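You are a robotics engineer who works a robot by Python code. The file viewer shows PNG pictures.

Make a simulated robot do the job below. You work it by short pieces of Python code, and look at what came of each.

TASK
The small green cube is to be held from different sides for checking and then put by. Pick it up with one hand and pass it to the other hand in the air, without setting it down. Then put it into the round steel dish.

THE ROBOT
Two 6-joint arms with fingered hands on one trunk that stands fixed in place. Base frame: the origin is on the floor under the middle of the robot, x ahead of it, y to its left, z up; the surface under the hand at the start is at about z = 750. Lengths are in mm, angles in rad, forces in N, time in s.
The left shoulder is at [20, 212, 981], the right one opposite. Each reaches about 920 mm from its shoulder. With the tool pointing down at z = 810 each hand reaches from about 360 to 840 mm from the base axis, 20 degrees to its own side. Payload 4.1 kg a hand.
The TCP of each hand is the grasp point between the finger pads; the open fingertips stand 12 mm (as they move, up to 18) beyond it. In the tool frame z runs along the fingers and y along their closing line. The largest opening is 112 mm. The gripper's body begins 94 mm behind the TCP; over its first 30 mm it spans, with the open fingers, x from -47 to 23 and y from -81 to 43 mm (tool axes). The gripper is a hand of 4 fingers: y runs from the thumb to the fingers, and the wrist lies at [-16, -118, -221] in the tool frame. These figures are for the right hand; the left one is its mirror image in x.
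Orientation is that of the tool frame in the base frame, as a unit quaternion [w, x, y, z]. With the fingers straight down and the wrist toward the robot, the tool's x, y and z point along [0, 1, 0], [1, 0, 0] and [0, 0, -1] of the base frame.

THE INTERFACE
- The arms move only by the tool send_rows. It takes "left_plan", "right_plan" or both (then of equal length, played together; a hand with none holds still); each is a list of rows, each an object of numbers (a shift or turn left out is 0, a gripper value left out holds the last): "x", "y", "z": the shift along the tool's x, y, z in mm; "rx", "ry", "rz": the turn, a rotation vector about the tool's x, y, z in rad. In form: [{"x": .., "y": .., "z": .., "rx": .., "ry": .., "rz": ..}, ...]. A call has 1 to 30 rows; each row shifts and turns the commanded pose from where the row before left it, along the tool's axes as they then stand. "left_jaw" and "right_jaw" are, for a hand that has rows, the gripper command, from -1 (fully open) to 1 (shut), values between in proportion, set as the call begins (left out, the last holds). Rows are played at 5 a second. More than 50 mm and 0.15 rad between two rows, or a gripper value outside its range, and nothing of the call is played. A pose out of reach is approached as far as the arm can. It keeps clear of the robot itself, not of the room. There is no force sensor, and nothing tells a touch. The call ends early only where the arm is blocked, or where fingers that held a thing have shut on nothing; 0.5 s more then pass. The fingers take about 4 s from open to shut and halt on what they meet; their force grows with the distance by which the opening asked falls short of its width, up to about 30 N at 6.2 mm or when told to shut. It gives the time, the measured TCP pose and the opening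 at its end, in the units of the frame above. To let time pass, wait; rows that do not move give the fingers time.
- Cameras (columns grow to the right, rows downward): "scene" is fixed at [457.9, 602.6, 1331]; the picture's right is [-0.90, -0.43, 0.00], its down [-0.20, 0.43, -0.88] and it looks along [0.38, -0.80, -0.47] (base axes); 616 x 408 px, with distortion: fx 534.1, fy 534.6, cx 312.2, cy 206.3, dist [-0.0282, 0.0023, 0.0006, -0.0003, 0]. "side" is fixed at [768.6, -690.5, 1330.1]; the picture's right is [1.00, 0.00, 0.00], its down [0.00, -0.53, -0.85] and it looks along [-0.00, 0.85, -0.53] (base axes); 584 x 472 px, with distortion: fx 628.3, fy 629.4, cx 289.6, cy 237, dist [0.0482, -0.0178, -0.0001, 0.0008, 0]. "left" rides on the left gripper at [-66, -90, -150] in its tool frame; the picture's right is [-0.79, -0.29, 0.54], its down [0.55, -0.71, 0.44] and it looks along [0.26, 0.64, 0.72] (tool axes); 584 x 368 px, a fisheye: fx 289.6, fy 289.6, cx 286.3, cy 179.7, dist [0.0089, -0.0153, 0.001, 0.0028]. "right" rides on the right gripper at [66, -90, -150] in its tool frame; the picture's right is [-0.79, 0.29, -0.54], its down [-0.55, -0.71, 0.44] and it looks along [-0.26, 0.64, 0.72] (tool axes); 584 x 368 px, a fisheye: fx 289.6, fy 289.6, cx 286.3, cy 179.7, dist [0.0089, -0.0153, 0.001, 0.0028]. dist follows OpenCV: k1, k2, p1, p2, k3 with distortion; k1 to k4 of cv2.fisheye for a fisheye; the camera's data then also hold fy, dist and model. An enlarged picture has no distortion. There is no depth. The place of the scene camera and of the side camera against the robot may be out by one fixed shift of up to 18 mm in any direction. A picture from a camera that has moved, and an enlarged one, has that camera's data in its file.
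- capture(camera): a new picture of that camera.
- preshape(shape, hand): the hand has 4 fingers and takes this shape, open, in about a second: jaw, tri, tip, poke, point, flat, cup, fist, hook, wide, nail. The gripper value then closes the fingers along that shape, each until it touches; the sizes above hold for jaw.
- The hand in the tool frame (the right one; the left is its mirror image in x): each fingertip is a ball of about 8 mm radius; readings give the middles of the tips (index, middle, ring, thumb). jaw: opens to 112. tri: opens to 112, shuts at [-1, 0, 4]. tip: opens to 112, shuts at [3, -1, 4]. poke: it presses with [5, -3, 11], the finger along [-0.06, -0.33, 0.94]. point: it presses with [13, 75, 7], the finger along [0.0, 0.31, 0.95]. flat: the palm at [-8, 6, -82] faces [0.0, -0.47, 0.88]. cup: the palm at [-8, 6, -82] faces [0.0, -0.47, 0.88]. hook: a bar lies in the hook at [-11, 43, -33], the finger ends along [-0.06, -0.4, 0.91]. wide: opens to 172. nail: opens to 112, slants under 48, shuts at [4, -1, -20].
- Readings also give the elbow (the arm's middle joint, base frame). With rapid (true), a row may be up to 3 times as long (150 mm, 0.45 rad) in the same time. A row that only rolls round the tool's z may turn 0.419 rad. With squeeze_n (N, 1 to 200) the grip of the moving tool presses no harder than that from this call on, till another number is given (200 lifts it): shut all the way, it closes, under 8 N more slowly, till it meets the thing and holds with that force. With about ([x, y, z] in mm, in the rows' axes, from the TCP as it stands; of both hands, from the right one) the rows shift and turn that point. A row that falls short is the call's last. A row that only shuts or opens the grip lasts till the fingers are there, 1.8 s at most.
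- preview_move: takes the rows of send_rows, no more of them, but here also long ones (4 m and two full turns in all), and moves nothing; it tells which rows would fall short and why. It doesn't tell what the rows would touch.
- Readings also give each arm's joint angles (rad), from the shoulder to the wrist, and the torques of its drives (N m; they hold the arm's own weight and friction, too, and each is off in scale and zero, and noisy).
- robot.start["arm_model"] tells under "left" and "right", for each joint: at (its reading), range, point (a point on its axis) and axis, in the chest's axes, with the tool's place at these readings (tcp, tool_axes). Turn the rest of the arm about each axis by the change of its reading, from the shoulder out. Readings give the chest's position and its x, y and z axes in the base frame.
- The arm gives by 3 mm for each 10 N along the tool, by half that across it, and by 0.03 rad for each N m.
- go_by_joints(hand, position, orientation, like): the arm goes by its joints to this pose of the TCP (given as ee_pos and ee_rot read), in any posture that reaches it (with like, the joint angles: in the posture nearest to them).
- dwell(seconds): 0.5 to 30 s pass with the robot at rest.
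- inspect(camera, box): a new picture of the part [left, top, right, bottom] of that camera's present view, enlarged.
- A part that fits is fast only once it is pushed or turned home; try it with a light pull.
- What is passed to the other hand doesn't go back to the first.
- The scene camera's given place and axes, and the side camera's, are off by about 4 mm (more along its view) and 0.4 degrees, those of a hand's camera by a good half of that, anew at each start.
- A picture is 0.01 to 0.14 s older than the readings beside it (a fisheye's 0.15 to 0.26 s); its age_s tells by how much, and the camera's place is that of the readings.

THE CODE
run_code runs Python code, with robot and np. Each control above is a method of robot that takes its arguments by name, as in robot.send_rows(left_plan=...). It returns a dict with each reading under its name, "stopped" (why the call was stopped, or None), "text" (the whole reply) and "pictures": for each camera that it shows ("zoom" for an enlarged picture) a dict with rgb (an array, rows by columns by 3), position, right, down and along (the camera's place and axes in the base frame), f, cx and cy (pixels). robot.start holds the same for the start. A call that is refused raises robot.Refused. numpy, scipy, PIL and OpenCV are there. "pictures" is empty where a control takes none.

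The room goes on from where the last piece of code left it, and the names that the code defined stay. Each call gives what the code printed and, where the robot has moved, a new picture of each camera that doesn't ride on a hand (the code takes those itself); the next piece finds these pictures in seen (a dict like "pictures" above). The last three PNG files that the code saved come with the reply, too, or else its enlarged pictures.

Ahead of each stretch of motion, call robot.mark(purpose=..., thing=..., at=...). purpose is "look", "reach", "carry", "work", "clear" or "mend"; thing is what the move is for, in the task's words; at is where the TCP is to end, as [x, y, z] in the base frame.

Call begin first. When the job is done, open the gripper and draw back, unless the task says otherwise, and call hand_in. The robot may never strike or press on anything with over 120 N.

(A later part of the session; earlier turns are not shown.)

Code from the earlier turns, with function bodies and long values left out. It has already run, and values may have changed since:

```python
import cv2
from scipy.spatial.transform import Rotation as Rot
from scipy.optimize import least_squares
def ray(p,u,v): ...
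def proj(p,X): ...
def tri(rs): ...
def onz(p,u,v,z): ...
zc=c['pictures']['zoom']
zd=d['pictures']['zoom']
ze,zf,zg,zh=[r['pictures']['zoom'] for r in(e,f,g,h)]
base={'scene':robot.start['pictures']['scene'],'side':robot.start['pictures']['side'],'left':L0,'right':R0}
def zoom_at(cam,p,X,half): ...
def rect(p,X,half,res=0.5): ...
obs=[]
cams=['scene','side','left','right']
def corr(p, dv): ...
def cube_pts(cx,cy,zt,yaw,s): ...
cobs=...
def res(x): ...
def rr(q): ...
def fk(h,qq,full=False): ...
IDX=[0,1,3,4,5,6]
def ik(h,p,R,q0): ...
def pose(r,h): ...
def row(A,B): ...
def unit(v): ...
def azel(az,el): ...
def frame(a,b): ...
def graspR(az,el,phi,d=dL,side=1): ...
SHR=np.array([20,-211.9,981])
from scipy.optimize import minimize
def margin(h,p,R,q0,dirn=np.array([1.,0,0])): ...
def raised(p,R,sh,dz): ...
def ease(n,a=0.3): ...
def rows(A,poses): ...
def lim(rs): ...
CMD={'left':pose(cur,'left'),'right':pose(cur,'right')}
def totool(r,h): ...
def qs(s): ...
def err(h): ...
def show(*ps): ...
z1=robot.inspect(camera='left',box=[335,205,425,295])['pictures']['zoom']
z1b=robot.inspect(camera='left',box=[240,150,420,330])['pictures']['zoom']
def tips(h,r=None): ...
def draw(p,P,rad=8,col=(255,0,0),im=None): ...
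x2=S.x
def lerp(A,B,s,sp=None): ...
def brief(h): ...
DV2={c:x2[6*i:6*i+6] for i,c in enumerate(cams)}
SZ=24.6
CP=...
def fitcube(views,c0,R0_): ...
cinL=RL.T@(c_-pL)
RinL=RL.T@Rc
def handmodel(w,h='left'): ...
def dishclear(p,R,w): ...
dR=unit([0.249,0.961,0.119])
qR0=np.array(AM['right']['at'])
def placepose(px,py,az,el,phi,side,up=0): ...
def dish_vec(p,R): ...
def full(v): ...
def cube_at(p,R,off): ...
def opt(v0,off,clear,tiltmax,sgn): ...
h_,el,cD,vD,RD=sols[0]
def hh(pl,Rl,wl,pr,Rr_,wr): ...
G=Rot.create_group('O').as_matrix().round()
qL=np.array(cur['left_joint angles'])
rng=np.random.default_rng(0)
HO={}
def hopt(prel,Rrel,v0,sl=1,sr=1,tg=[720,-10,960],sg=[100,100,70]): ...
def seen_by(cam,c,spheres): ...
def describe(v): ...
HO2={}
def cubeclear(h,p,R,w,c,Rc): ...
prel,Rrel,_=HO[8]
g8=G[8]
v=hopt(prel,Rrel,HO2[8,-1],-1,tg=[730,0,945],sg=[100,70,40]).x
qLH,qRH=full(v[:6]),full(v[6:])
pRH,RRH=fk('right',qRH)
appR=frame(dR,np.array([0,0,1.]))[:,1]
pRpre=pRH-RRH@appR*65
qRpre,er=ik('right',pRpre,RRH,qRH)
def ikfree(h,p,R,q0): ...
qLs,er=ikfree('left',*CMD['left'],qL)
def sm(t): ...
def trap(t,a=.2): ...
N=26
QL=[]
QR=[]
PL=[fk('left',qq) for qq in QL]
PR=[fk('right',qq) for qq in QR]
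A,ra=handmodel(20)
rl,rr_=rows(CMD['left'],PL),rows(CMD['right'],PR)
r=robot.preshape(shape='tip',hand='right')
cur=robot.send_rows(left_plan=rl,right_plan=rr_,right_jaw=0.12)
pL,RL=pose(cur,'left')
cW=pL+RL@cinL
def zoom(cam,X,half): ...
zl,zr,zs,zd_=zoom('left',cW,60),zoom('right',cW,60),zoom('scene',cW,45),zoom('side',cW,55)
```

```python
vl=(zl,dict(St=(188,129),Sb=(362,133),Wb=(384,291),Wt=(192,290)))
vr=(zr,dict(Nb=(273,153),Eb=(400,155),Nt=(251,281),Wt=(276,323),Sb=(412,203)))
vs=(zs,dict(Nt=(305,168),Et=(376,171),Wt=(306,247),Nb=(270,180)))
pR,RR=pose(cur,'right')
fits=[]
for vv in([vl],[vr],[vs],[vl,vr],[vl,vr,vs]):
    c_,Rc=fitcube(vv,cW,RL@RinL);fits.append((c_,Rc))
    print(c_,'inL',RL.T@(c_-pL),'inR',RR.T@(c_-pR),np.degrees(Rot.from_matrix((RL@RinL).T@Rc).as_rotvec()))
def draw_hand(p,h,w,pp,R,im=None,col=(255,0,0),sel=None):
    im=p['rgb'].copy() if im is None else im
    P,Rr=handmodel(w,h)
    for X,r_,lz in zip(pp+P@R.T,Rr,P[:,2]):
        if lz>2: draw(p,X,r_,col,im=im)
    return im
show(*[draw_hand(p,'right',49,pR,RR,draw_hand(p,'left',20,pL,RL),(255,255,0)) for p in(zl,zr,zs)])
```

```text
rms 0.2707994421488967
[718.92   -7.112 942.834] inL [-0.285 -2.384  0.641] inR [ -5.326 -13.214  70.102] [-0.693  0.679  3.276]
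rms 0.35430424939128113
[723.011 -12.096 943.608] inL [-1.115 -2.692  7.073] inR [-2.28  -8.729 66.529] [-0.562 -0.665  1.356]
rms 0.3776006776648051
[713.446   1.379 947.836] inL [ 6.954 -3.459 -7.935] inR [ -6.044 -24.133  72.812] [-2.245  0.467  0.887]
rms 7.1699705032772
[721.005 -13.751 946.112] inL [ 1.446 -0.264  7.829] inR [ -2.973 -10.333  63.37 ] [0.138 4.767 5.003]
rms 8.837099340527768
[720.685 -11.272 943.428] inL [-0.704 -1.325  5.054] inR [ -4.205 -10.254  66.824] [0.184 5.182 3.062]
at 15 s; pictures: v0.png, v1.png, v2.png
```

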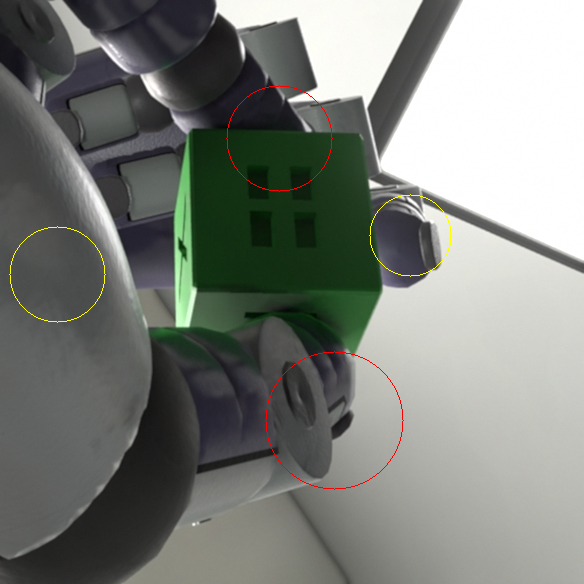

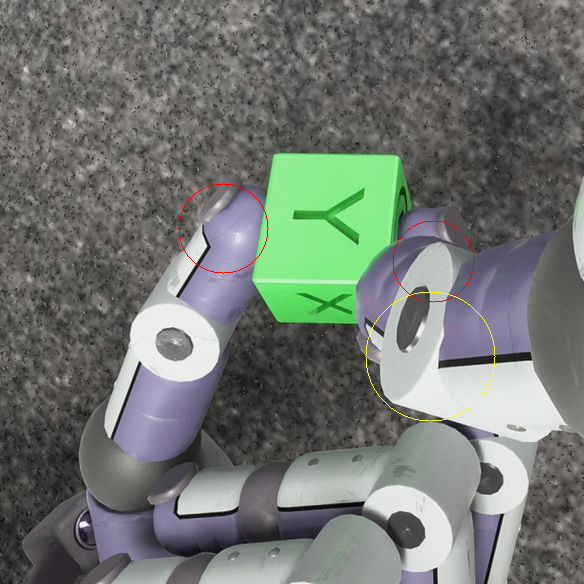

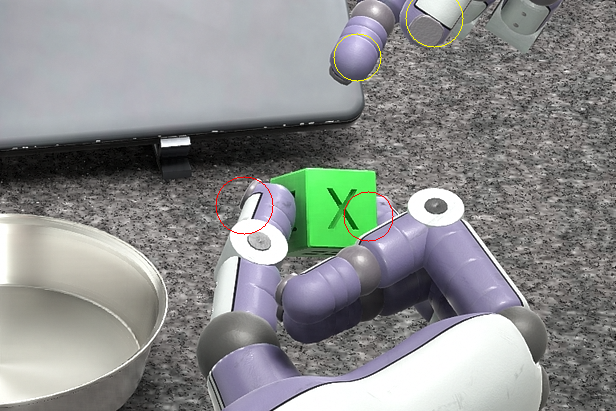

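```python
def tocam_tool(p,pp,R,mirror=False):
    q=dict(p);M=np.diag([-1,1,1]) if mirror else np.eye(3)
    q['position']=M@R.T@(p['position']-pp)
    for k in('right','down','along'):q[k]=M@R.T@p[k]
    return q
zrb=robot.inspect(camera='right',box=[210,140,390,320])['pictures']['zoom']
pl1=np.array([899.7,120.0,817.1]);Rl1=Rot.from_quat([0.793,0.41,0.448,-0.05]).as_matrix()
A_=tocam_tool(z1b,pl1,Rl1);B_=tocam_tool(zrb,pR,RR,True)
print(A_['position'],A_['along'],B_['position'],B_['along'])
def virt(p,ctr=np.array([0,0,0.]),half=55,n=550):
    al=unit(ctr-np.array([-66,-90,-150.]));e1=unit(np.cross([0,-1,0],al));e2=np.cross(al,e1)
    g=np.linspace(-half,half,n);a_,b_=np.meshgrid(g,g);P=ctr+a_.reshape(-1,1)*e1+b_.reshape(-1,1)*e2
    uv=proj(p,P).reshape(n,n,2).astype(np.float32);print(e1,e2)
    return cv2.remap(p['rgb'],uv[...,0],uv[...,1],cv2.INTER_LINEAR)
A2=tocam_tool(corr(z1b,DV2['left']),pl1,Rl1);B2=tocam_tool(corr(zrb,DV2['right']),pR,RR,True)
for p,tp in((A2,[[-9.5,31.3,5.1],[-0.2,-33.8,4.1]]),(B2,[[-9.3,31.4,5.5],[-0.6,-33.6,3.2]])): p['rgb']=draw(p,np.array(tp))
show(np.hstack([virt(A2),virt(B2)]))
```

```text
[ -65.802  -89.589 -152.021] [0.258 0.644 0.721] [ -67.246  -88.073 -149.742] [0.257 0.643 0.722]
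[-0.915  0.     0.403] [ 0.194 -0.877  0.441]
[-0.915  0.     0.403] [ 0.194 -0.877  0.441]
at 15 s; pictures: v0.png
```

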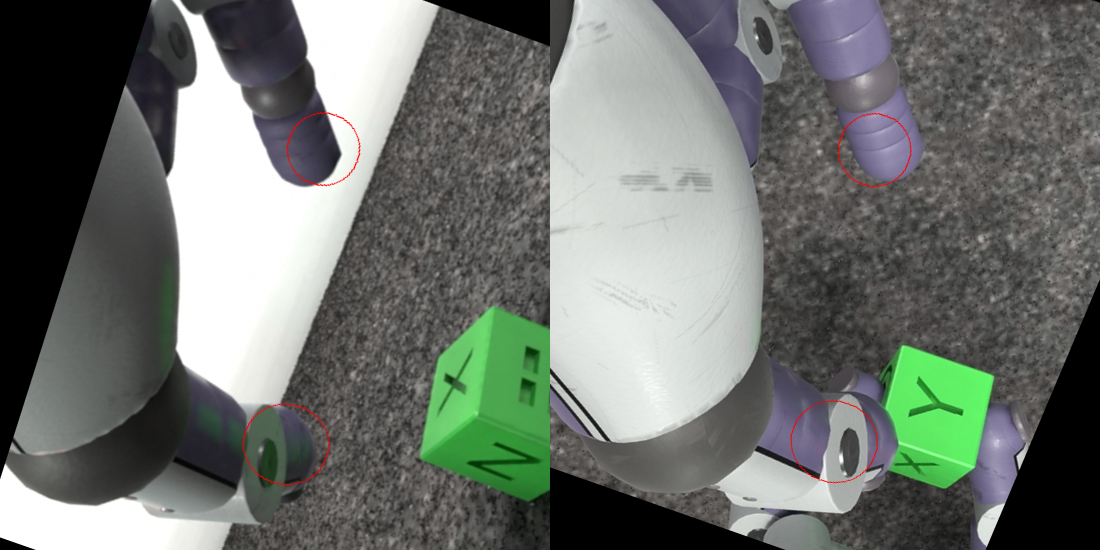

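```python
al=unit([66,90,150.]);e1=unit(np.cross([0,-1,0],al));e2=np.cross(al,e1)
def vp(u,v_): return (u/549*110-55)*e1+(v_/549*110-55)*e2
tipobs=[('left',z1b,pl1+Rl1@[-9.5,31.3,5.1],proj(A2,vp(304,153))[0]),('left',z1b,pl1+Rl1@[-0.2,-33.8,4.1],proj(A2,vp(272,446))[0]),
('right',zrb,pR+RR@[9.3,31.4,5.5],proj(B2,vp(338,145))[0]),('right',zrb,pR+RR@[0.6,-33.6,3.2],proj(B2,vp(305,438))[0])]
def uncorr(p,dv):
    B2_=np.stack([p['right'],p['down'],p['along']],1);B=B2_@Rot.from_rotvec(dv[3:]).as_matrix().T
    q=dict(p);q['position']=p['position']-B@dv[:3];q['right'],q['down'],q['along']=B.T;return q
air=[(c,uncorr(p,DV2[c]),dd) for c,(p,dd) in(('left',vl),('right',vr),('scene',vs),('side',(zd_,dict(Nt=(289,178),Nb=(350,236)))))]
n0=len(x2)
def res3(y):
    x=y[:n0];dv={c:x[6*i:6*i+6] for i,c in enumerate(cams)};sh=x[24:27];zt=x[27];cb=x[28:32];P=x[32:].reshape(-1,2)
    ca=y[n0:n0+3];Ra=Rot.from_rotvec(y[n0+3:n0+6]).as_matrix()@RL@RinL;nz=y[n0+6:].reshape(-1,3)
    r=list(nz.ravel()/0.9)
    def cc(z,c,k=None):
        q=corr(z,dv[c])
        if c in('left','right') and k is not None:q['position']=q['position']+nz[k+(c=='right')]
        return q
    for c in cams:
        p=base[c];B=np.stack([p['right'],p['down'],p['along']],1)
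        if c in('scene','side'): r+=list((dv[c][:3]-B.T@sh)/np.array([3,3,5]))+list(dv[c][3:]/0.005)
        else: r+=list(dv[c][:3]/np.array([2,2,3]))+list(dv[c][3:]/0.0035)
    r+=list(sh/9)+[(zt-750)/10]
    for o,pt in zip(obs,P):
        for c,(z,uv) in o.items(): r+=list((proj(cc(z,c,0),[pt[0],pt[1],zt])[0]-uv)/z['f']/0.0005)
    D=cube_pts(cb[0],cb[1],zt,cb[2],cb[3])
    for c,z,dd in cobs:
        for n,uv in dd.items(): r+=list((proj(cc(z,c,4 if z is z1 else 0),D[n])[0]-uv)/z['f']/0.001)
    for c,z,dd in air:
        for n,uv in dd.items(): r+=list((proj(cc(z,c,2),ca+Ra@CP[n]*cb[3]/SZ)[0]-uv)/z['f']/0.001)
    for c,z,X,uv in tipobs: r+=list((proj(cc(z,c),X)[0]-uv)/z['f']/0.005)
    return np.array(r)
S=least_squares(res3,np.r_[x2,cW,0,0,0,np.zeros(15)],x_scale='jac');y=S.x
print(S.cost,y[:24].reshape(4,6),y[24:32],y[n0:n0+6],y[n0+6:].reshape(-1,3),S.fun[-8:])
DV3={c:y[6*i:6*i+6] for i,c in enumerate(cams)}
cA=y[n0:n0+3];RA=Rot.from_rotvec(y[n0+3:n0+6]).as_matrix()@RL@RinL;nz=y[n0+6:].reshape(-1,3)
print('inL',RL.T@(cA-pL-nz[2]),RL.T@RA,'inR',RR.T@(cA-pR-nz[3]))
print('dish',tri([ray(corr(zc,DV3['scene']),305,249),ray(corr(zd,DV3['side']),282,271),ray(corr(zh,DV3['right']),307,350)]))
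```

```text
28.226332476252995 [[ 5.77   8.868 -3.035 -0.006 -0.002 -0.005]
 [-7.248  0.073  0.135 -0.002 -0.    -0.002]
 [-0.146 -1.904  1.761 -0.002 -0.002  0.004]
 [ 2.079  1.023  2.77  -0.004  0.001 -0.002]] [ -7.342   3.042  -3.726 749.123 896.498 123.483   0.861  24.729] [719.381 -11.532 940.487  -0.03    0.02    0.005] [[-0.602  0.921  0.334]
 [ 0.363  0.48  -0.152]
 [ 0.223 -0.753 -0.923]
 [-0.533  0.214 -0.125]
 [ 0.621 -0.892  0.909]] [ 1.031 -0.434 -0.229  0.752 -0.419 -0.089  0.886  0.19 ]
inL [-2.281 -0.274  3.304] [[ 0.634  0.218  0.743]
 [ 0.035 -0.967  0.254]
 [ 0.773 -0.135 -0.62 ]] inR [-6.365 -8.565 67.935]
dish (array([ 919.36 , -122.94 ,  761.439]), [np.float64(0.21035450101053804), np.float64(0.19970425044965476), np.float64(0.2782981948018721)])
at 15 s; pictures: none, as the robot has not moved
```

```python
DV2=DV3;SZ=24.73
CP={n+l:np.array([i,j,k])*SZ/2 for n,(i,j) in dict(E=(1,-1),N=(1,1),W=(-1,1),S=(-1,-1)).items() for l,k in(('b',-1),('t',1))}
DISH=np.array([918.7,-122.3,761.9])
def handmodel(w,h='left'):
    k=(w-20)/2
    tt=np.array([0,-22-.95*k,3.5]);ti=np.array([-1,-29-.72*k,-17]);tm=np.array([-4,-39-.22*k,-55]);tb=np.array([-5,-37,-105.])
    it=np.array([-7-.12*k,17.5+k,4.5]);idp=np.array([-8-.1*k,21.5+.75*k,-11]);ip=np.array([-10,31+.33*k,-37]);im=np.array([-13,30,-86.])
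    u=min(1,k/7)
    mt=np.array([11,-20+4.5*u,-45+10.5*u]);mp=np.array([10,27+8*u,-33]);mm=np.array([9,33,-88.]);rt=np.array([27,-23+2*u,-54+9*u]);rp=np.array([30,22+6*u,-38]);rm=np.array([31,28,-89.])
    C=[(tt,ti,9),(ti,ti,12.5),(ti,tm,10.5),(tm,tb,16),(it,idp,8),(idp,ip,9),(ip,ip,12),(ip,im,10.5),(mt,mp,9),(mp,mm,11.5),(rt,rp,9),(rp,rm,11.5),
       (im+[3,-8,-8],np.array([0,-70,-155.]),16),(rm+[-3,-8,-8],np.array([25,-70,-155.]),16),(np.array([16,-85,-177.]),np.array([16,-118,-221.]),45),(np.array([-70,-100,-162.]),np.array([-70,-100,-162.]),22)]
    P=[];Rr=[]
    for a_,b_,r_ in C:
        n=max(1,int(np.linalg.norm(a_-b_)/(r_*.6))+1)
        for t in np.linspace(0,1,n):P.append(a_+(b_-a_)*t);Rr.append(r_)
    P=np.array(P)
    if h=='right':P[:,0]*=-1
    return P,np.array(Rr)
HM={w:handmodel(w,'right') for w in(20,32)}
dR=unit([0.21,0.97,0.11]);cR=np.array([3,-0.6,3.6])
for off_ in(0,2,3.5):
  for clr in(2,4):
    s,(p,R,c,el),mc=opt(vD,off_,clr,30,1)
    d=R@dR;dn=unit(np.array([0,0,-1.])+d*d[2])
    print(off_,clr,'drop %.1f el %.1f'%(c[2]-DISH[2]-12.3,el),c,s.x,'phi',np.degrees(np.arccos(R.T@dn@frame(dR,np.array([0,0,1.]))[:,1])))
F0=frame(dR,np.array([0,0,1.]));ph=np.radians(33);dnR=F0[:,1]*np.cos(ph)-F0[:,2]*np.sin(ph);print(dnR)
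FR=frame(dR,dnR)
RRH=RA@g8@FR.T;pRH=cA-nz[3]-RRH@(cR+2*dnR)
eR=err('right')[0]
print(pRH,row(CMD['right'],(pRH,RRH)))
pathR=[]
for s in ease(8):
    dl=RRH.T@(pRH-eR*.7-CMD['right'][0]);a_=F0[:,1]*(F0[:,1]@dl)
    s2_=min(1,s*1.8);pathR.append((CMD['right'][0]+RRH@(a_*s+(dl-a_)*s2_),lerp(CMD['right'],(pRH,RRH),s2_)[1]))
for p,R in pathR: print(round(hh(pL,RL,20,p+eR*.7,R,46),1),round(cubeclear('right',p+eR*.7,R,46,cA,RA),1))
rs=rows(CMD['right'],pathR);print(lim(rs),robot.preview_move(right_plan=rs)['text'])
```

```text
0 2 drop 6.4 el 16.6 [ 900.934 -146.043  780.622] [-0.051  1.604  0.424 -1.657  0.375  2.14 ] phi 30.849345147281863
0 4 drop 8.8 el 18.3 [ 903.302 -147.777  783.016] [-0.044  1.61   0.415 -1.721  0.369  2.177] phi 30.232357378608384
2 2 drop 4.5 el 16.6 [ 901.437 -146.316  778.706] [-0.051  1.604  0.424 -1.657  0.375  2.14 ] phi 30.84934494084566
2 4 drop 7.0 el 17.4 [ 903.112 -147.484  781.201] [-0.048  1.606  0.419 -1.691  0.373  2.168] phi 30.959941933880447
3.5 2 drop 3.1 el 16.6 [ 901.814 -146.521  777.269] [-0.051  1.604  0.424 -1.657  0.375  2.14 ] phi 30.849345143123905
3.5 4 drop 5.6 el 17.4 [ 903.506 -147.7    779.77 ] [-0.048  1.606  0.419 -1.691  0.373  2.168] phi 30.959945362827245
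[-0.552  0.025  0.834]
[717.637 -16.558 942.429] {'x': -9.151007081350585, 'y': -8.83289857503956, 'z': 60.94547094393299, 'rx': -0.00967852886318914, 'ry': -0.019788826750798676, 'rz': -0.03410187635841818}
46.9 39.0
41.2 32.8
33.3 24.0
25.0 16.9
16.8 12.7
11.4 11.6
9.4 11.0
7.8 10.4
(np.float64(11.405925981603191), np.float64(0.013049404458016299)) every row is in reach
right fingertips at the last pose, as now bent (base frame): [[743.0, -29.0, 925.0], [694.0, -36.0, 967.0], [676.0, -43.0, 968.0], [701.0, 7.0, 961.0]]
at 15 s; pictures: scene, side
```

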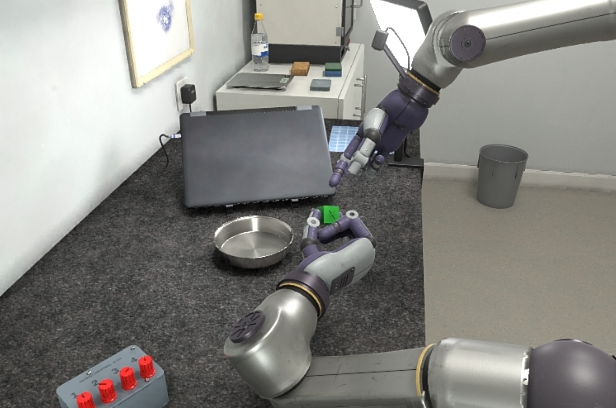

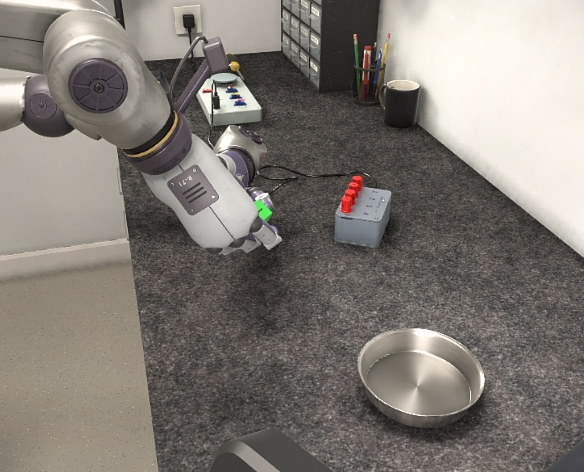

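```python
ph=np.radians(31);dnR=F0[:,1]*np.cos(ph)-F0[:,2]*np.sin(ph);FR=frame(dR,dnR)
RRH=RA@g8@FR.T;pRH=cA-nz[3]*.5-RRH@(cR+3.5*dnR)
pathR=[]
for s in ease(8):
    dl=RRH.T@(pRH-eR*.6-CMD['right'][0]);a_=F0[:,1]*(F0[:,1]@dl)
    s2_=min(1,s*1.8);pathR.append((CMD['right'][0]+RRH@(a_*s+(dl-a_)*s2_),lerp(CMD['right'],(pRH,RRH),s2_)[1]))
rs=rows(CMD['right'],pathR)
robot.mark(purpose='reach',thing='small green cube',at=[float(v_) for v_ in pRH.round(0)])
cur=robot.send_rows(right_plan=rs,right_jaw=0.23);CMD['right']=pathR[-1]
brief('right');print(cur['left_width'],cur['left_ee_pos'])
print('tips in cube (d,dn,side)',(tips('right')[[0,3]]-cA)@RA@g8)
zl,zr,zs,zd_=zoom('left',cA,60),zoom('right',cA,70),zoom('scene',cA,40),zoom('side',cA,55)
for p in(zl,zr,zs): print({k:tuple(proj(p,cA+RA@X)[0].round(0).astype(int).tolist()) for k,X in CP.items()})
show(zl,zr,zs)
```

```text
17.3
None
ee_pos: [718.2, -17.1, 942.5]
width: 42.6
fingertips: [[9.0, 27.6, 5.6], [-10.9, -16.3, -35.2], [-27.1, -20.0, -45.1], [-0.8, -30.3, 3.3]]
joint angles: [-0.337, 0.949, 0.0, 1.047, -0.3, 0.749, 1.707]
joint torques: [-9.53, -22.4, 0.18, -5.67, -1.44, -0.84, -0.19]
(array([-0.6  , -0.364, -0.532]), array([-0.001,  0.005, -0.001]))
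19.7 [716.7, -8.0, 942.6]
tips in cube (d,dn,side) [[ 29.889  -3.6    -0.639]
 [-28.66   -1.54    4.004]]
{'Eb': (348, 242), 'Et': (189, 238), 'Nb': (365, 394), 'Nt': (193, 393), 'Wb': (400, 313), 'Wt': (209, 310), 'Sb': (378, 152), 'St': (204, 148)}
{'Eb': (384, 175), 'Et': (378, 313), 'Nb': (236, 165), 'Nt': (215, 302), 'Wb': (241, 238), 'Wt': (224, 368), 'Sb': (375, 247), 'St': (369, 378)}
{'Eb': (326, 174), 'Et': (368, 161), 'Nb': (250, 171), 'Nt': (290, 158), 'Wb': (252, 257), 'Wt': (293, 247), 'Sb': (329, 259), 'St': (371, 249)}
at 17 s; pictures: scene, side, v0.png, v1.png, v2.png
```

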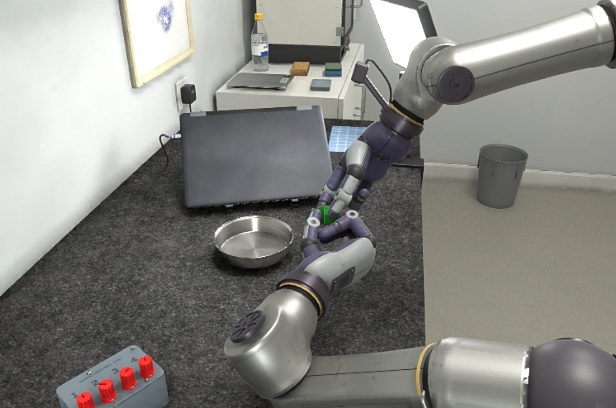

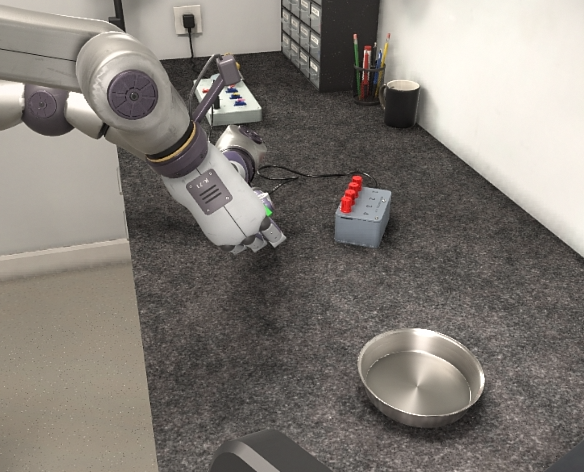

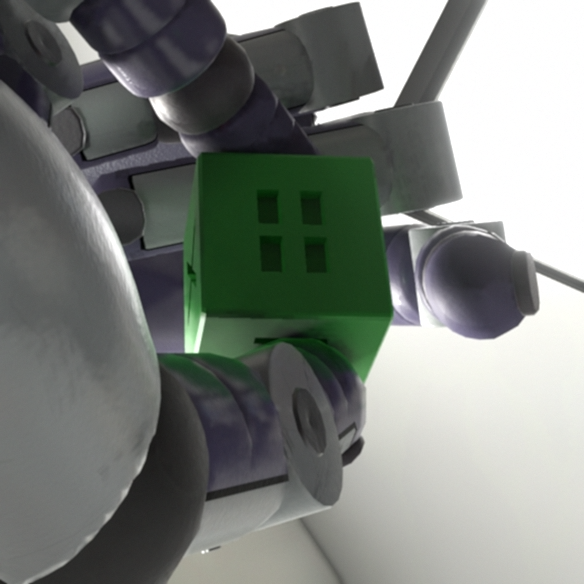

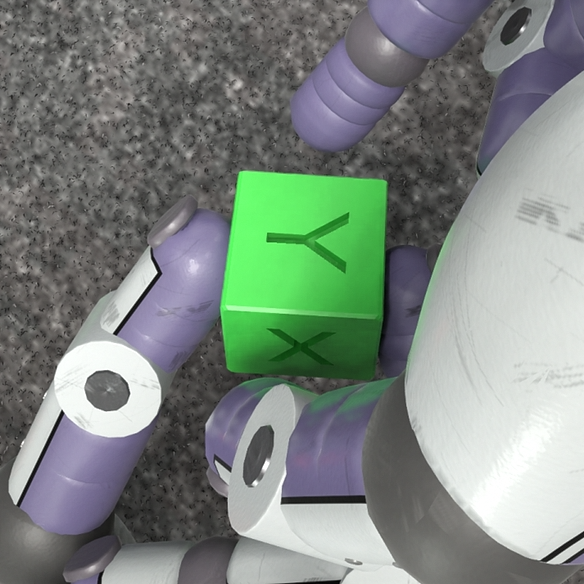

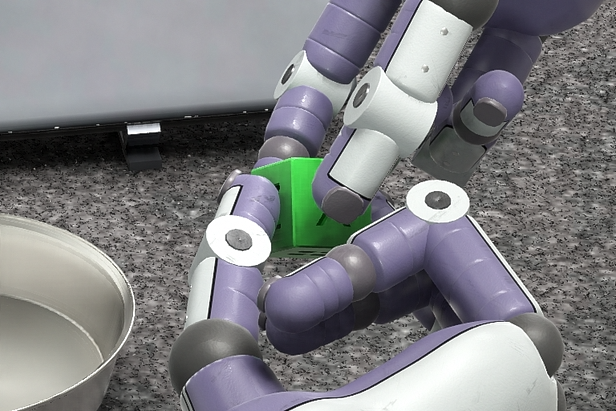

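```python
cur=robot.send_rows(right_plan=[{}],right_jaw=1,squeeze_n=12)
brief('right');brief('left')
print('tips in cube (d,dn,side)',(tips('right')[[0,3]]-cA)@RA@g8)
zl,zr,zs=zoom('left',cA,60),zoom('right',cA,70),zoom('scene',cA,40)
show(zl,zr,zs)
```

```text
19.0
None
ee_pos: [718.1, -16.9, 942.6]
width: 20.5
fingertips: [[6.2, 15.2, 4.3], [-10.9, -18.8, -43.1], [-26.7, -22.6, -53.9], [-0.6, -20.3, 2.6]]
joint angles: [-0.337, 0.949, 0.0, 1.047, -0.3, 0.749, 1.707]
joint torques: [-9.02, -22.39, -0.03, -5.37, -1.55, -0.56, -0.16]
(array([-0.7  , -0.164, -0.432]), array([-0.001,  0.005, -0.001]))
19.0
None
ee_pos: [716.6, -8.3, 942.5]
width: 20.1
fingertips: [[-7.2, 16.7, 4.7], [10.4, -20.2, -54.8], [28.2, -24.0, -63.0], [1.4, -19.7, 3.3]]
joint angles: [0.094, 1.422, 0.0, 0.733, -1.798, -1.557, -0.787]
joint torques: [-8.3, -22.09, 0.27, -8.29, 1.09, -0.75, -0.07]
(array([-0.762, -0.033, -0.429]), array([-0.002, -0.001,  0.001]))
tips in cube (d,dn,side) [[ 16.895  -3.428  -0.532]
 [-19.204  -1.999   1.513]]
at 19 s; pictures: scene, side, v0.png, v1.png, v2.png
```

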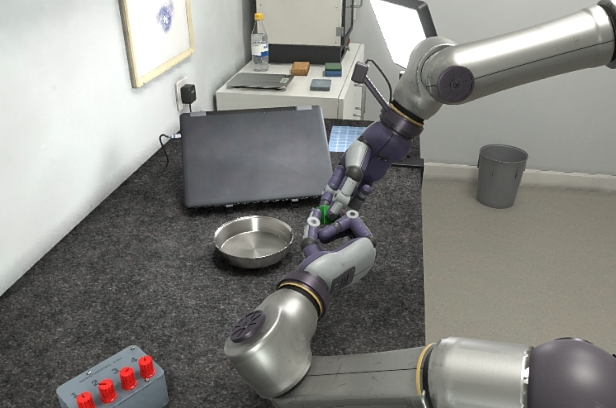

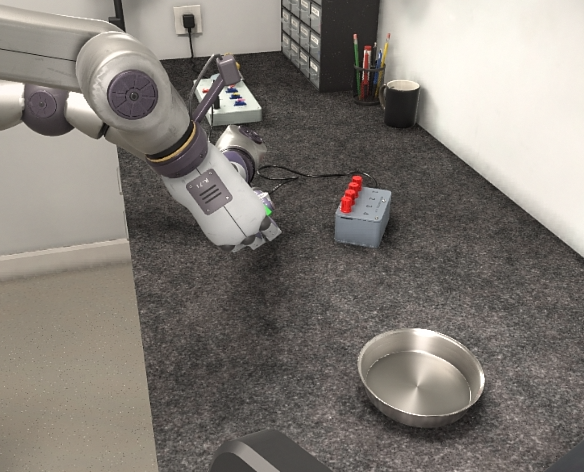

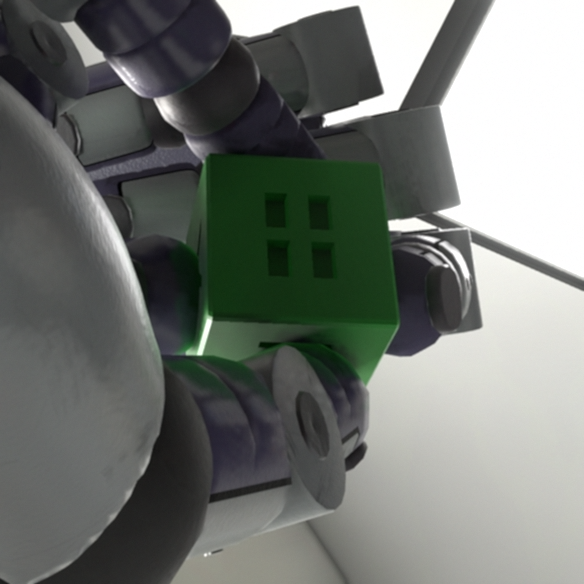

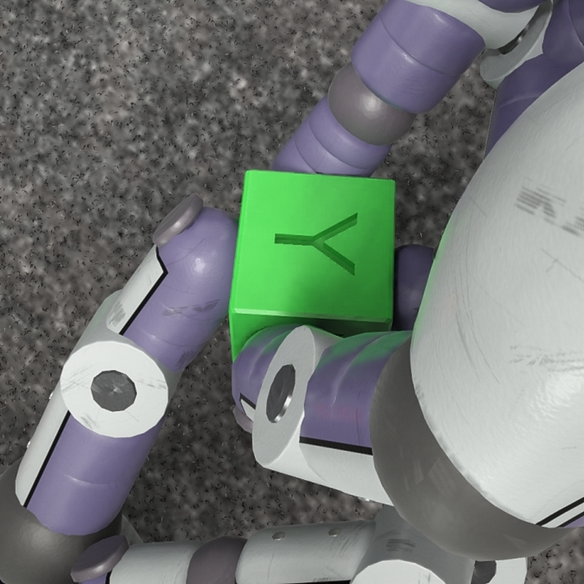

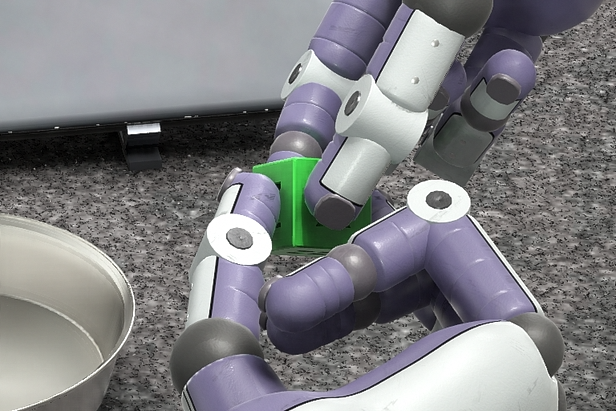

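```python
pR,RR=pose(cur,'right');pL,RL=pose(cur,'left')
back=-frame(RA[:,1],RL[:,2])[:,1]
p0,R0c=CMD['left'];p1=p0+back*85;p2=p0+np.array([-100,190,50.])
Rend=Rot.from_euler('z',0.2).as_matrix()@R0c
pathL=[((1-s)**2*p0+2*s*(1-s)*p1+s*s*p2,lerp((p0,R0c),(p2,Rend),s*s)[1]) for s in ease(12,0.45)]
qq=np.array(cur['left_joint angles']);cl=[]
for p,R in [(p0,R0c)]+pathL:
    qq,er=ikfree('left',p,R,qq);cl.append((hh(p,R,38,pR,RR,20),cubeclear('left',p,R,38,cA,RA)));print(p.round(0),qq.round(2),np.round(cl[-1],1))
rs=rows(CMD['left'],pathL);pv=robot.preview_move(left_plan=rs);print(lim(rs),pv['text'])
assert 'every row is in reach' in pv['text'] and np.min(cl)>3 and lim(rs)[0]<50
robot.mark(purpose='clear',thing='small green cube',at=[float(v_) for v_ in p2.round(0)])
cur=robot.send_rows(left_plan=[{}],left_jaw=0.3);print(cur['left_width'],cur['right_width'],cur['stopped'])
if cur['left_width']>32 and cur['right_width']>16:
    cur=robot.send_rows(left_plan=rs);CMD['left']=pathL[-1]
brief('left');brief('right')
zr,zs,zd_=zoom('right',cA,70),zoom('scene',cA,40),zoom('left',cA+[0,-20,15],60)
for p in(zr,zs,zd_): print({k:tuple(proj(p,cA+RA@X)[0].round(0).astype(int).tolist()) for k,X in CP.items()})
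show(zr,zs,zd_)
```

```text
[717.  -8. 943.] [ 0.09  1.44  0.    0.7  -1.8  -1.56 -0.77] [7.4 4.9]
[716.  -7. 942.] [ 0.1   1.42  0.    0.73 -1.8  -1.56 -0.78] [9.7 5.2]
[711.  -1. 941.] [ 0.11  1.39  0.    0.81 -1.81 -1.56 -0.83] [16.   5.7]
[703.   8. 939.] [ 0.12  1.34  0.    0.92 -1.81 -1.55 -0.89] [16.8  6.3]
[693.  22. 937.] [ 0.15  1.28  0.    1.04 -1.82 -1.55 -0.96] [23.2 17.8]
[679.  42. 938.] [ 0.18  1.21  0.    1.17 -1.84 -1.55 -1.03] [38.  38.9]
[664.  69. 944.] [ 0.22  1.13  0.    1.31 -1.85 -1.54 -1.1 ] [61.5 67.2]
[649.  99. 953.] [ 0.27  1.05  0.    1.43 -1.86 -1.54 -1.15] [90.  97.3]
[637. 127. 965.] [ 0.32  0.98  0.    1.52 -1.86 -1.54 -1.18] [117.6 125. ]
[628. 150. 976.] [ 0.35  0.92  0.    1.58 -1.86 -1.54 -1.19] [141.3 148.8]
[622. 167. 985.] [ 0.38  0.88  0.    1.62 -1.86 -1.55 -1.2 ] [159.4 167. ]
[619. 178. 991.] [ 0.4   0.86  0.    1.64 -1.86 -1.55 -1.2 ] [170.8 178.4]
[617. 182. 993.] [ 0.4   0.85  0.    1.64 -1.86 -1.55 -1.2 ] [174.7 182.3]
(np.float64(34.71506668050444), np.float64(0.03597501436361088)) every row is in reach
left fingertips at the last pose, as now bent (base frame): [[611.0, 166.0, 985.0], [589.0, 233.0, 991.0], [582.0, 244.0, 1006.0], [632.0, 193.0, 995.0]]
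38.5 19.1 None
23.5
None
ee_pos: [616.2, 182.0, 992.1]
width: 38.5
fingertips: [[-8.4, 25.9, 5.8], [11.1, -15.7, -34.8], [27.4, -20.6, -46.5], [0.0, -29.2, 3.3]]
joint angles: [0.403, 0.85, 0.0, 1.641, -1.864, -1.553, -1.199]
joint torques: [-6.76, -18.17, 0.26, -6.58, 0.34, -1.36, 0.0]
(array([-1.162,  0.267, -0.829]), array([-0.004,  0.004, -0.003]))
23.5
None
ee_pos: [718.1, -17.3, 942.5]
width: 17.8
fingertips: [[7.0, 15.0, 5.6], [-9.8, -19.6, -54.6], [-27.5, -24.1, -62.9], [0.2, -19.9, 3.4]]
joint angles: [-0.337, 0.949, 0.0, 1.047, -0.3, 0.749, 1.707]
joint torques: [-9.86, -22.42, 0.13, -5.42, -1.52, -0.76, -0.17]
(array([-0.7  , -0.564, -0.532]), array([-0.001,  0.005, -0.001]))
{'Eb': (382, 171), 'Et': (376, 309), 'Nb': (235, 161), 'Nt': (214, 298), 'Wb': (240, 235), 'Wt': (222, 364), 'Sb': (374, 244), 'St': (368, 374)}
{'Eb': (326, 174), 'Et': (368, 161), 'Nb': (250, 171), 'Nt': (290, 158), 'Wb': (252, 257), 'Wt': (293, 247), 'Sb': (329, 259), 'St': (371, 249)}
{'Eb': (307, 261), 'Et': (238, 266), 'Nb': (341, 328), 'Nt': (270, 334), 'Wb': (387, 285), 'Wt': (313, 291), 'Sb': (349, 216), 'St': (277, 220)}
at 24 s; pictures: scene, side, v0.png, v1.png, v2.png
```

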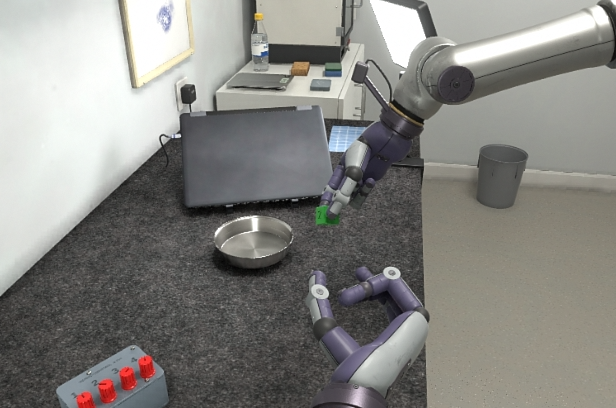

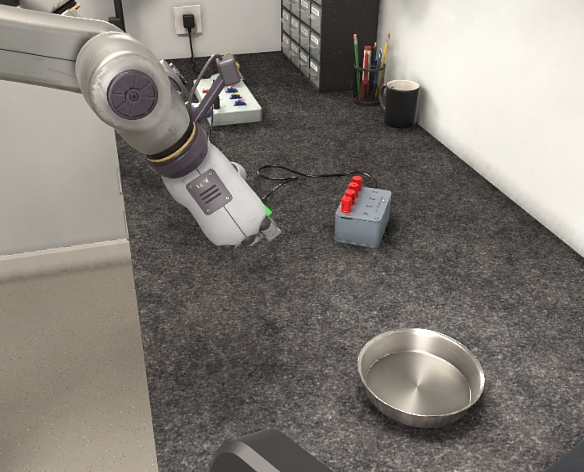

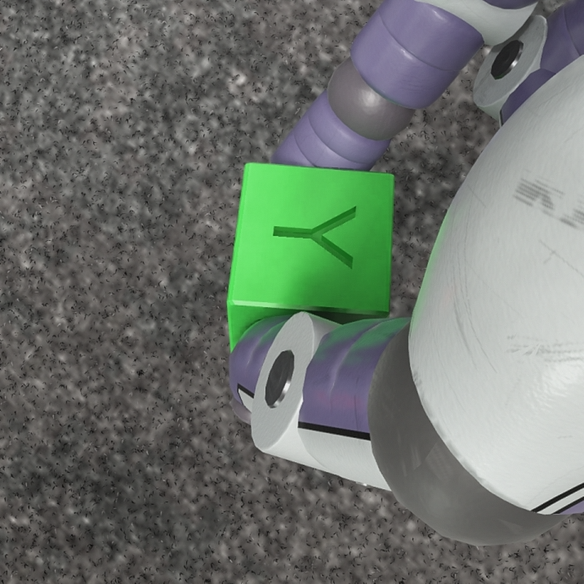

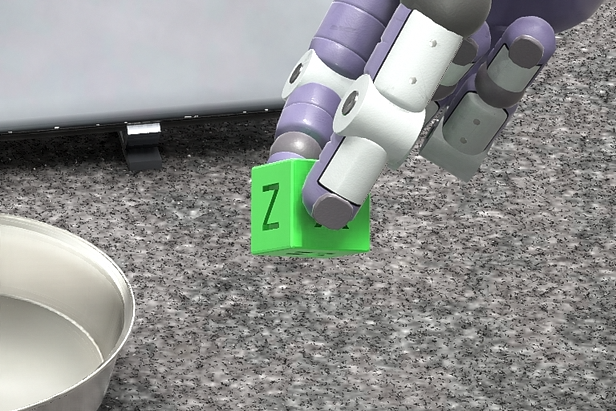

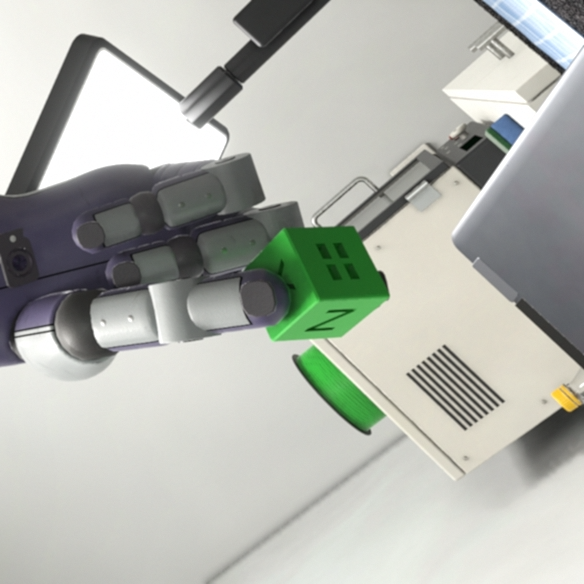

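```python
pR,RR=pose(cur,'right')
vr=(zr,dict(Nb=(245,162),Eb=(395,174),Nt=(227,303),Et=(390,315)))
vs=(zs,dict(Nb=(251,168),Nt=(292,158),Wb=(251,255),Wt=(292,248),St=(370,251)))
vl=(zd_,dict(St=(279,228),Sb=(352,226),Wb=(390,294),Wt=(314,298),Nt=(270,341),Nb=(343,337)))
for vv in([vr],[vr,vs,vl],[vr,vs]):
    c_,Rc=fitcube(vv,cA,RA);print(RR.T@(c_-pR),(RR.T@Rc@g8).T.round(3).tolist())
cinR=RR.T@(c_-pR);RinR=RR.T@Rc@g8
K=pR+RR@[-15,0,-35]
k1,k2,k3=zoom('scene',K,48),zoom('left',K,45),zoom('side',K,62)
def overlay(p,pp,R,w=20):
    im=p['rgb'].copy();P,Rr=handmodel(w,'right')
    for X,r_,lz in zip(pp+P@R.T,Rr,P[:,2]):
        if lz>-95: draw(p,X,0.6,(255,0,0),im=im)
    mask=np.zeros(im.shape[:2],np.uint8)
    for X,r_ in zip(pp+P@R.T,Rr):
        dz=(X-p['position'])@p['along']
        if dz<60: continue
        e1_=unit(np.cross(X-p['position'],[0,0,1]));e2_=unit(np.cross(X-p['position'],e1_));a_=np.linspace(0,6.283,24)
        cv2.fillPoly(mask,[proj(p,X+r_*(np.cos(a_)[:,None]*e1_+np.sin(a_)[:,None]*e2_)).round().astype(np.int32)],255)
    cs,_=cv2.findContours(mask,cv2.RETR_LIST,cv2.CHAIN_APPROX_NONE);cv2.drawContours(im,cs,-1,(255,255,0),1)
    return im
show(*[overlay(p,pR,RR) for p in(k1,k2,k3)])
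```

```text
rms 0.22936907242417454
[ 0.447 -2.088  3.735] [[0.231, 0.968, 0.093], [-0.492, 0.034, 0.87], [0.839, -0.247, 0.484]]
rms 4.684861697410964
[ 1.252 -1.572  5.783] [[0.229, 0.968, 0.102], [-0.445, 0.011, 0.895], [0.866, -0.251, 0.434]]
rms 2.0373268136279594
[ 0.356 -0.998  5.564] [[0.239, 0.968, 0.079], [-0.467, 0.043, 0.883], [0.851, -0.248, 0.463]]
at 24 s; pictures: v0.png, v1.png, v2.png
```

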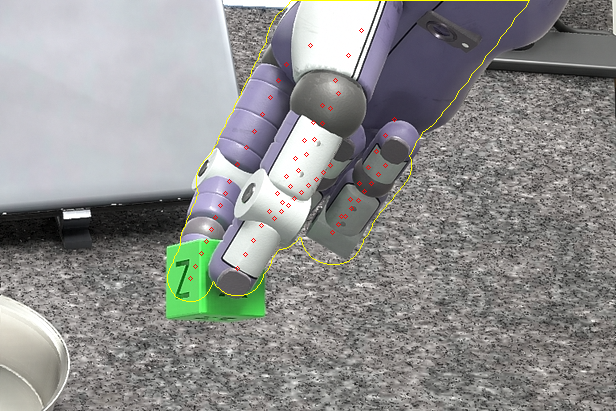

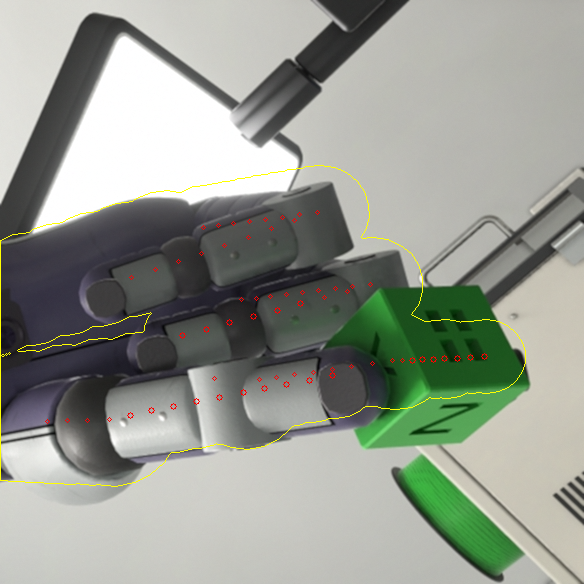

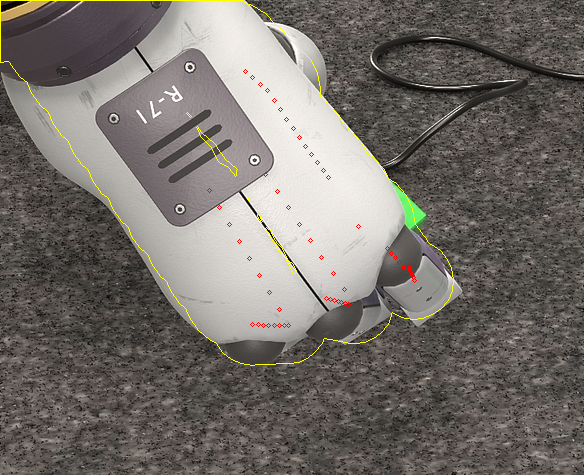

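```python
cinR=np.array([0.6,-1.5,5.]);RinR=frame(np.array([0.234,0.968,0.088]),np.array([-0.48,0.036,0.877]))
CORN=np.array(list(CP.values()))
def opt2(v0,clear,wt):
    def parts(v):
        p,R=fk('right',full(v));c=p+R@cinR;Rc=R@RinR;return p,R,c,Rc,c+CORN@Rc.T
    def cost(v):
        p,R,c,Rc,X=parts(v);return (c[2]-DISH[2]-12.3)/50+wt*(1+Rc[2,1])
    def con(v):
        p,R,c,Rc,X=parts(v);w,f=dish_vec(p-[2,0,0],R)
        return np.r_[w-clear,f-1,57-np.linalg.norm(X[:,:2]-DISH[:2],axis=1),X[:,2]-DISH[2]]/50
    s=minimize(cost,v0,constraints={'type':'ineq','fun':con},bounds=[(-1,1),(0.5,2),(0.3,2),(-2.75,2.75),(0.15,1.9),(-2.9,2.9)],method='SLSQP',options=dict(maxiter=100))
    return s,parts(s.x)
cand={}
for clr in(1.5,3):
  for wt in(0.1,0.4,1):
    s,(p,R,c,Rc,X)=opt2(vD,clr,wt);p=p-[2,0,0];cand[clr,wt]=(p,R)
    w,f=dish_vec(p,R);PP_=np.vstack([HM[20][0],HM[32][0]])
    print(clr,wt,'drop %.1f gap %.1f tilt %.1f'%(c[2]-DISH[2]-12.36,X[:,2].min()-DISH[2],np.degrees(np.arccos(-Rc[2,1]))),c,s.x,[(PP_[i].round(0).tolist(),round(w[i],1)) for i in np.argsort(w)[:4]])
PD,RD=cand[3,0.4]
qD,er=ik('right',PD,RD,full(vD)+[0,-.05,0,.15,-.2,0,.2]);print(qD,er)
PA,RA2=raised(PD,RD,SHR,42);PA=PA-[2,0,0]
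qA,er=ik('right',PA,RA2,qD);print(PA,qA,er)
qRs,er=ikfree('right',*CMD['right'],cur['right_joint angles'])
pathC=[fk('right',qRs+(qA-qRs)*s) for s in ease(15)]
for p,R in pathC: print(p.round(0),np.round(dishclear(p,R,20),0))
rs=rows(CMD['right'],pathC);print(lim(rs),robot.preview_move(right_plan=rows(CMD['right'],pathC+[(PD,RD)]))['text'])
```

```text
1.5 0.1 drop 4.0 gap -0.0 tilt 19.4 [ 901.884 -145.896  778.212] [-0.045  1.612  0.417 -1.703  0.362  2.185] [([2.0, -36.0, -30.0], np.float64(1.5)), ([-30.0, 22.0, -38.0], np.float64(1.5)), ([2.0, -37.0, -36.0], np.float64(1.5)), ([-11.0, -16.0, -36.0], np.float64(1.7))]
1.5 0.4 drop 4.0 gap 0.0 tilt 19.0 [ 901.536 -145.933  778.248] [-0.047  1.609  0.42  -1.689  0.366  2.186] [([2.0, -36.0, -30.0], np.float64(1.5)), ([-30.0, 22.0, -38.0], np.float64(1.5)), ([-11.0, -16.0, -36.0], np.float64(1.5)), ([2.0, -37.0, -36.0], np.float64(1.7))]
1.5 1 drop 4.9 gap 1.0 tilt 15.1 [ 895.688 -142.807  779.128] [-0.072  1.583  0.444 -1.501  0.404  2.117] [([2.0, -34.0, -23.0], np.float64(1.5)), ([2.0, -36.0, -30.0], np.float64(1.5)), ([-11.0, -16.0, -36.0], np.float64(1.5)), ([-30.0, 22.0, -38.0], np.float64(1.5))]
3 0.1 drop 5.7 gap 1.6 tilt 20.2 [ 903.397 -147.04   779.953] [-0.041  1.615  0.411 -1.742  0.361  2.217] [([2.0, -36.0, -30.0], np.float64(3.0)), ([-11.0, -16.0, -36.0], np.float64(3.0)), ([2.0, -37.0, -36.0], np.float64(3.0)), ([-30.0, 22.0, -38.0], np.float64(3.0))]
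3 0.4 drop 5.7 gap 1.6 tilt 20.2 [ 903.396 -147.039  779.953] [-0.041  1.615  0.411 -1.742  0.361  2.217] [([2.0, -36.0, -30.0], np.float64(3.0)), ([2.0, -37.0, -36.0], np.float64(3.0)), ([-11.0, -16.0, -36.0], np.float64(3.0)), ([-30.0, 22.0, -38.0], np.float64(3.0))]
3 1 drop 6.5 gap 2.6 tilt 15.8 [ 897.233 -144.538  780.809] [-0.068  1.586  0.441 -1.534  0.401  2.134] [([2.0, -34.0, -23.0], np.float64(3.0)), ([2.0, -36.0, -30.0], np.float64(3.0)), ([-11.0, -16.0, -36.0], np.float64(3.0)), ([-30.0, 22.0, -38.0], np.float64(3.0))]
[-0.023  1.552  0.     0.545 -1.941  0.364  2.421] 3.4564942753921387e-13
[ 905.691 -149.248  826.095] [-0.033  1.48   0.     0.601 -2.017  0.37   2.501] 6.332918397384754e-13
[722. -20. 941.] [184. 173. 364.]
[733. -30. 937.] [171. 169. 361.]
[751. -45. 930.] [152. 163. 354.]
[774. -66. 922.] [131. 156. 346.]
[800. -89. 913.] [113. 149. 334.]
[ 824. -109.  906.] [103. 144. 321.]
[ 845. -125.  899.] [ 99. 128. 307.]
[ 863. -138.  892.] [ 90. 119. 291.]
[ 878. -146.  883.] [ 81. 108. 273.]
[ 890. -151.  872.] [ 73.  96. 253.]
[ 898. -152.  859.] [ 63.  81. 230.]
[ 903. -152.  846.] [ 53.  67. 211.]
[ 905. -151.  835.] [ 44.  55. 196.]
[ 906. -150.  828.] [ 38.  48. 186.]
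[ 906. -149.  826.] [ 36.  46. 183.]
(np.float64(35.94143270688783), np.float64(0.10808592334407857)) every row is in reach
right fingertips at the last pose, as now bent (base frame): [[915.0, -154.0, 789.0], [849.0, -160.0, 815.0], [834.0, -172.0, 810.0], [887.0, -137.0, 776.0]]
at 24 s; pictures: scene, side
```

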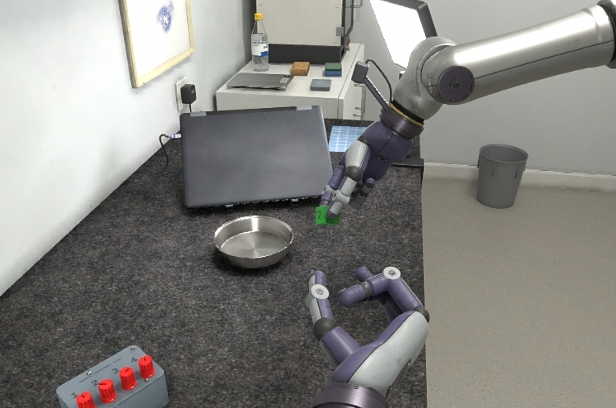

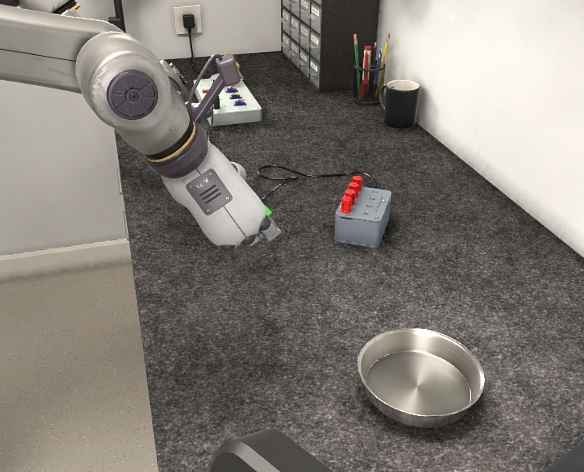

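```python
robot.mark(purpose='carry',thing='small green cube',at=[float(v_) for v_ in PD.round(0)])
cur=robot.send_rows(right_plan=rs,left_plan=[{}]*len(rs),left_jaw=-1);CMD['right']=pathC[-1]
brief('right');pR,RR=pose(cur,'right');cW=pR+RR@cinR;RW=RR@RinR@g8.T
zr,zs,zd_=zoom('right',cW+[0,0,-20],105),zoom('scene',cW+[0,0,-22],45),zoom('side',cW+[0,0,-25],80)
for p in(zr,zs,zd_): print({k:tuple(proj(p,cW+RW@X)[0].round(0).astype(int).tolist()) for k,X in CP.items()},proj(p,DISH)[0])
def ovd(p):
    im=p['rgb'].copy();a_=np.linspace(0,6.283,40)
    draw(p,DISH+np.stack([75*np.cos(a_),75*np.sin(a_),29.1+0*a_],1),0.3,im=im);draw(p,DISH,0.5,im=im);return im
show(ovd(zr),ovd(zs),ovd(zd_))
```

```text
26.8
None
ee_pos: [905.0, -150.9, 828.1]
width: 18.0
fingertips: [[7.0, 15.0, 5.6], [-9.8, -19.6, -54.6], [-27.5, -24.1, -62.9], [0.2, -19.9, 3.4]]
joint angles: [-0.03, 1.461, 0.0, 0.634, -2.053, 0.374, 2.538]
joint torques: [-11.29, -26.71, 0.16, -5.91, -0.71, 0.21, -0.09]
(array([-0.691, -1.652,  2.005]), array([ 0.001,  0.001, -0.001]))
{'Eb': (351, 137), 'Et': (349, 221), 'Nb': (262, 130), 'Nt': (251, 213), 'Wb': (261, 173), 'Wt': (252, 251), 'Sb': (341, 180), 'St': (339, 258)} [212.559 343.795]
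{'Eb': (326, 114), 'Et': (356, 156), 'Nb': (275, 128), 'Nt': (305, 170), 'Wb': (262, 168), 'Wt': (292, 210), 'Sb': (312, 155), 'St': (342, 196)} [260.284 312.783]
{'Eb': (310, 190), 'Et': (250, 188), 'Nb': (330, 147), 'Nt': (271, 146), 'Wb': (348, 196), 'Wt': (289, 194), 'Sb': (329, 240), 'St': (269, 237)} [300.184 260.781]
at 27 s; pictures: scene, side, v0.png, v1.png, v2.png
```

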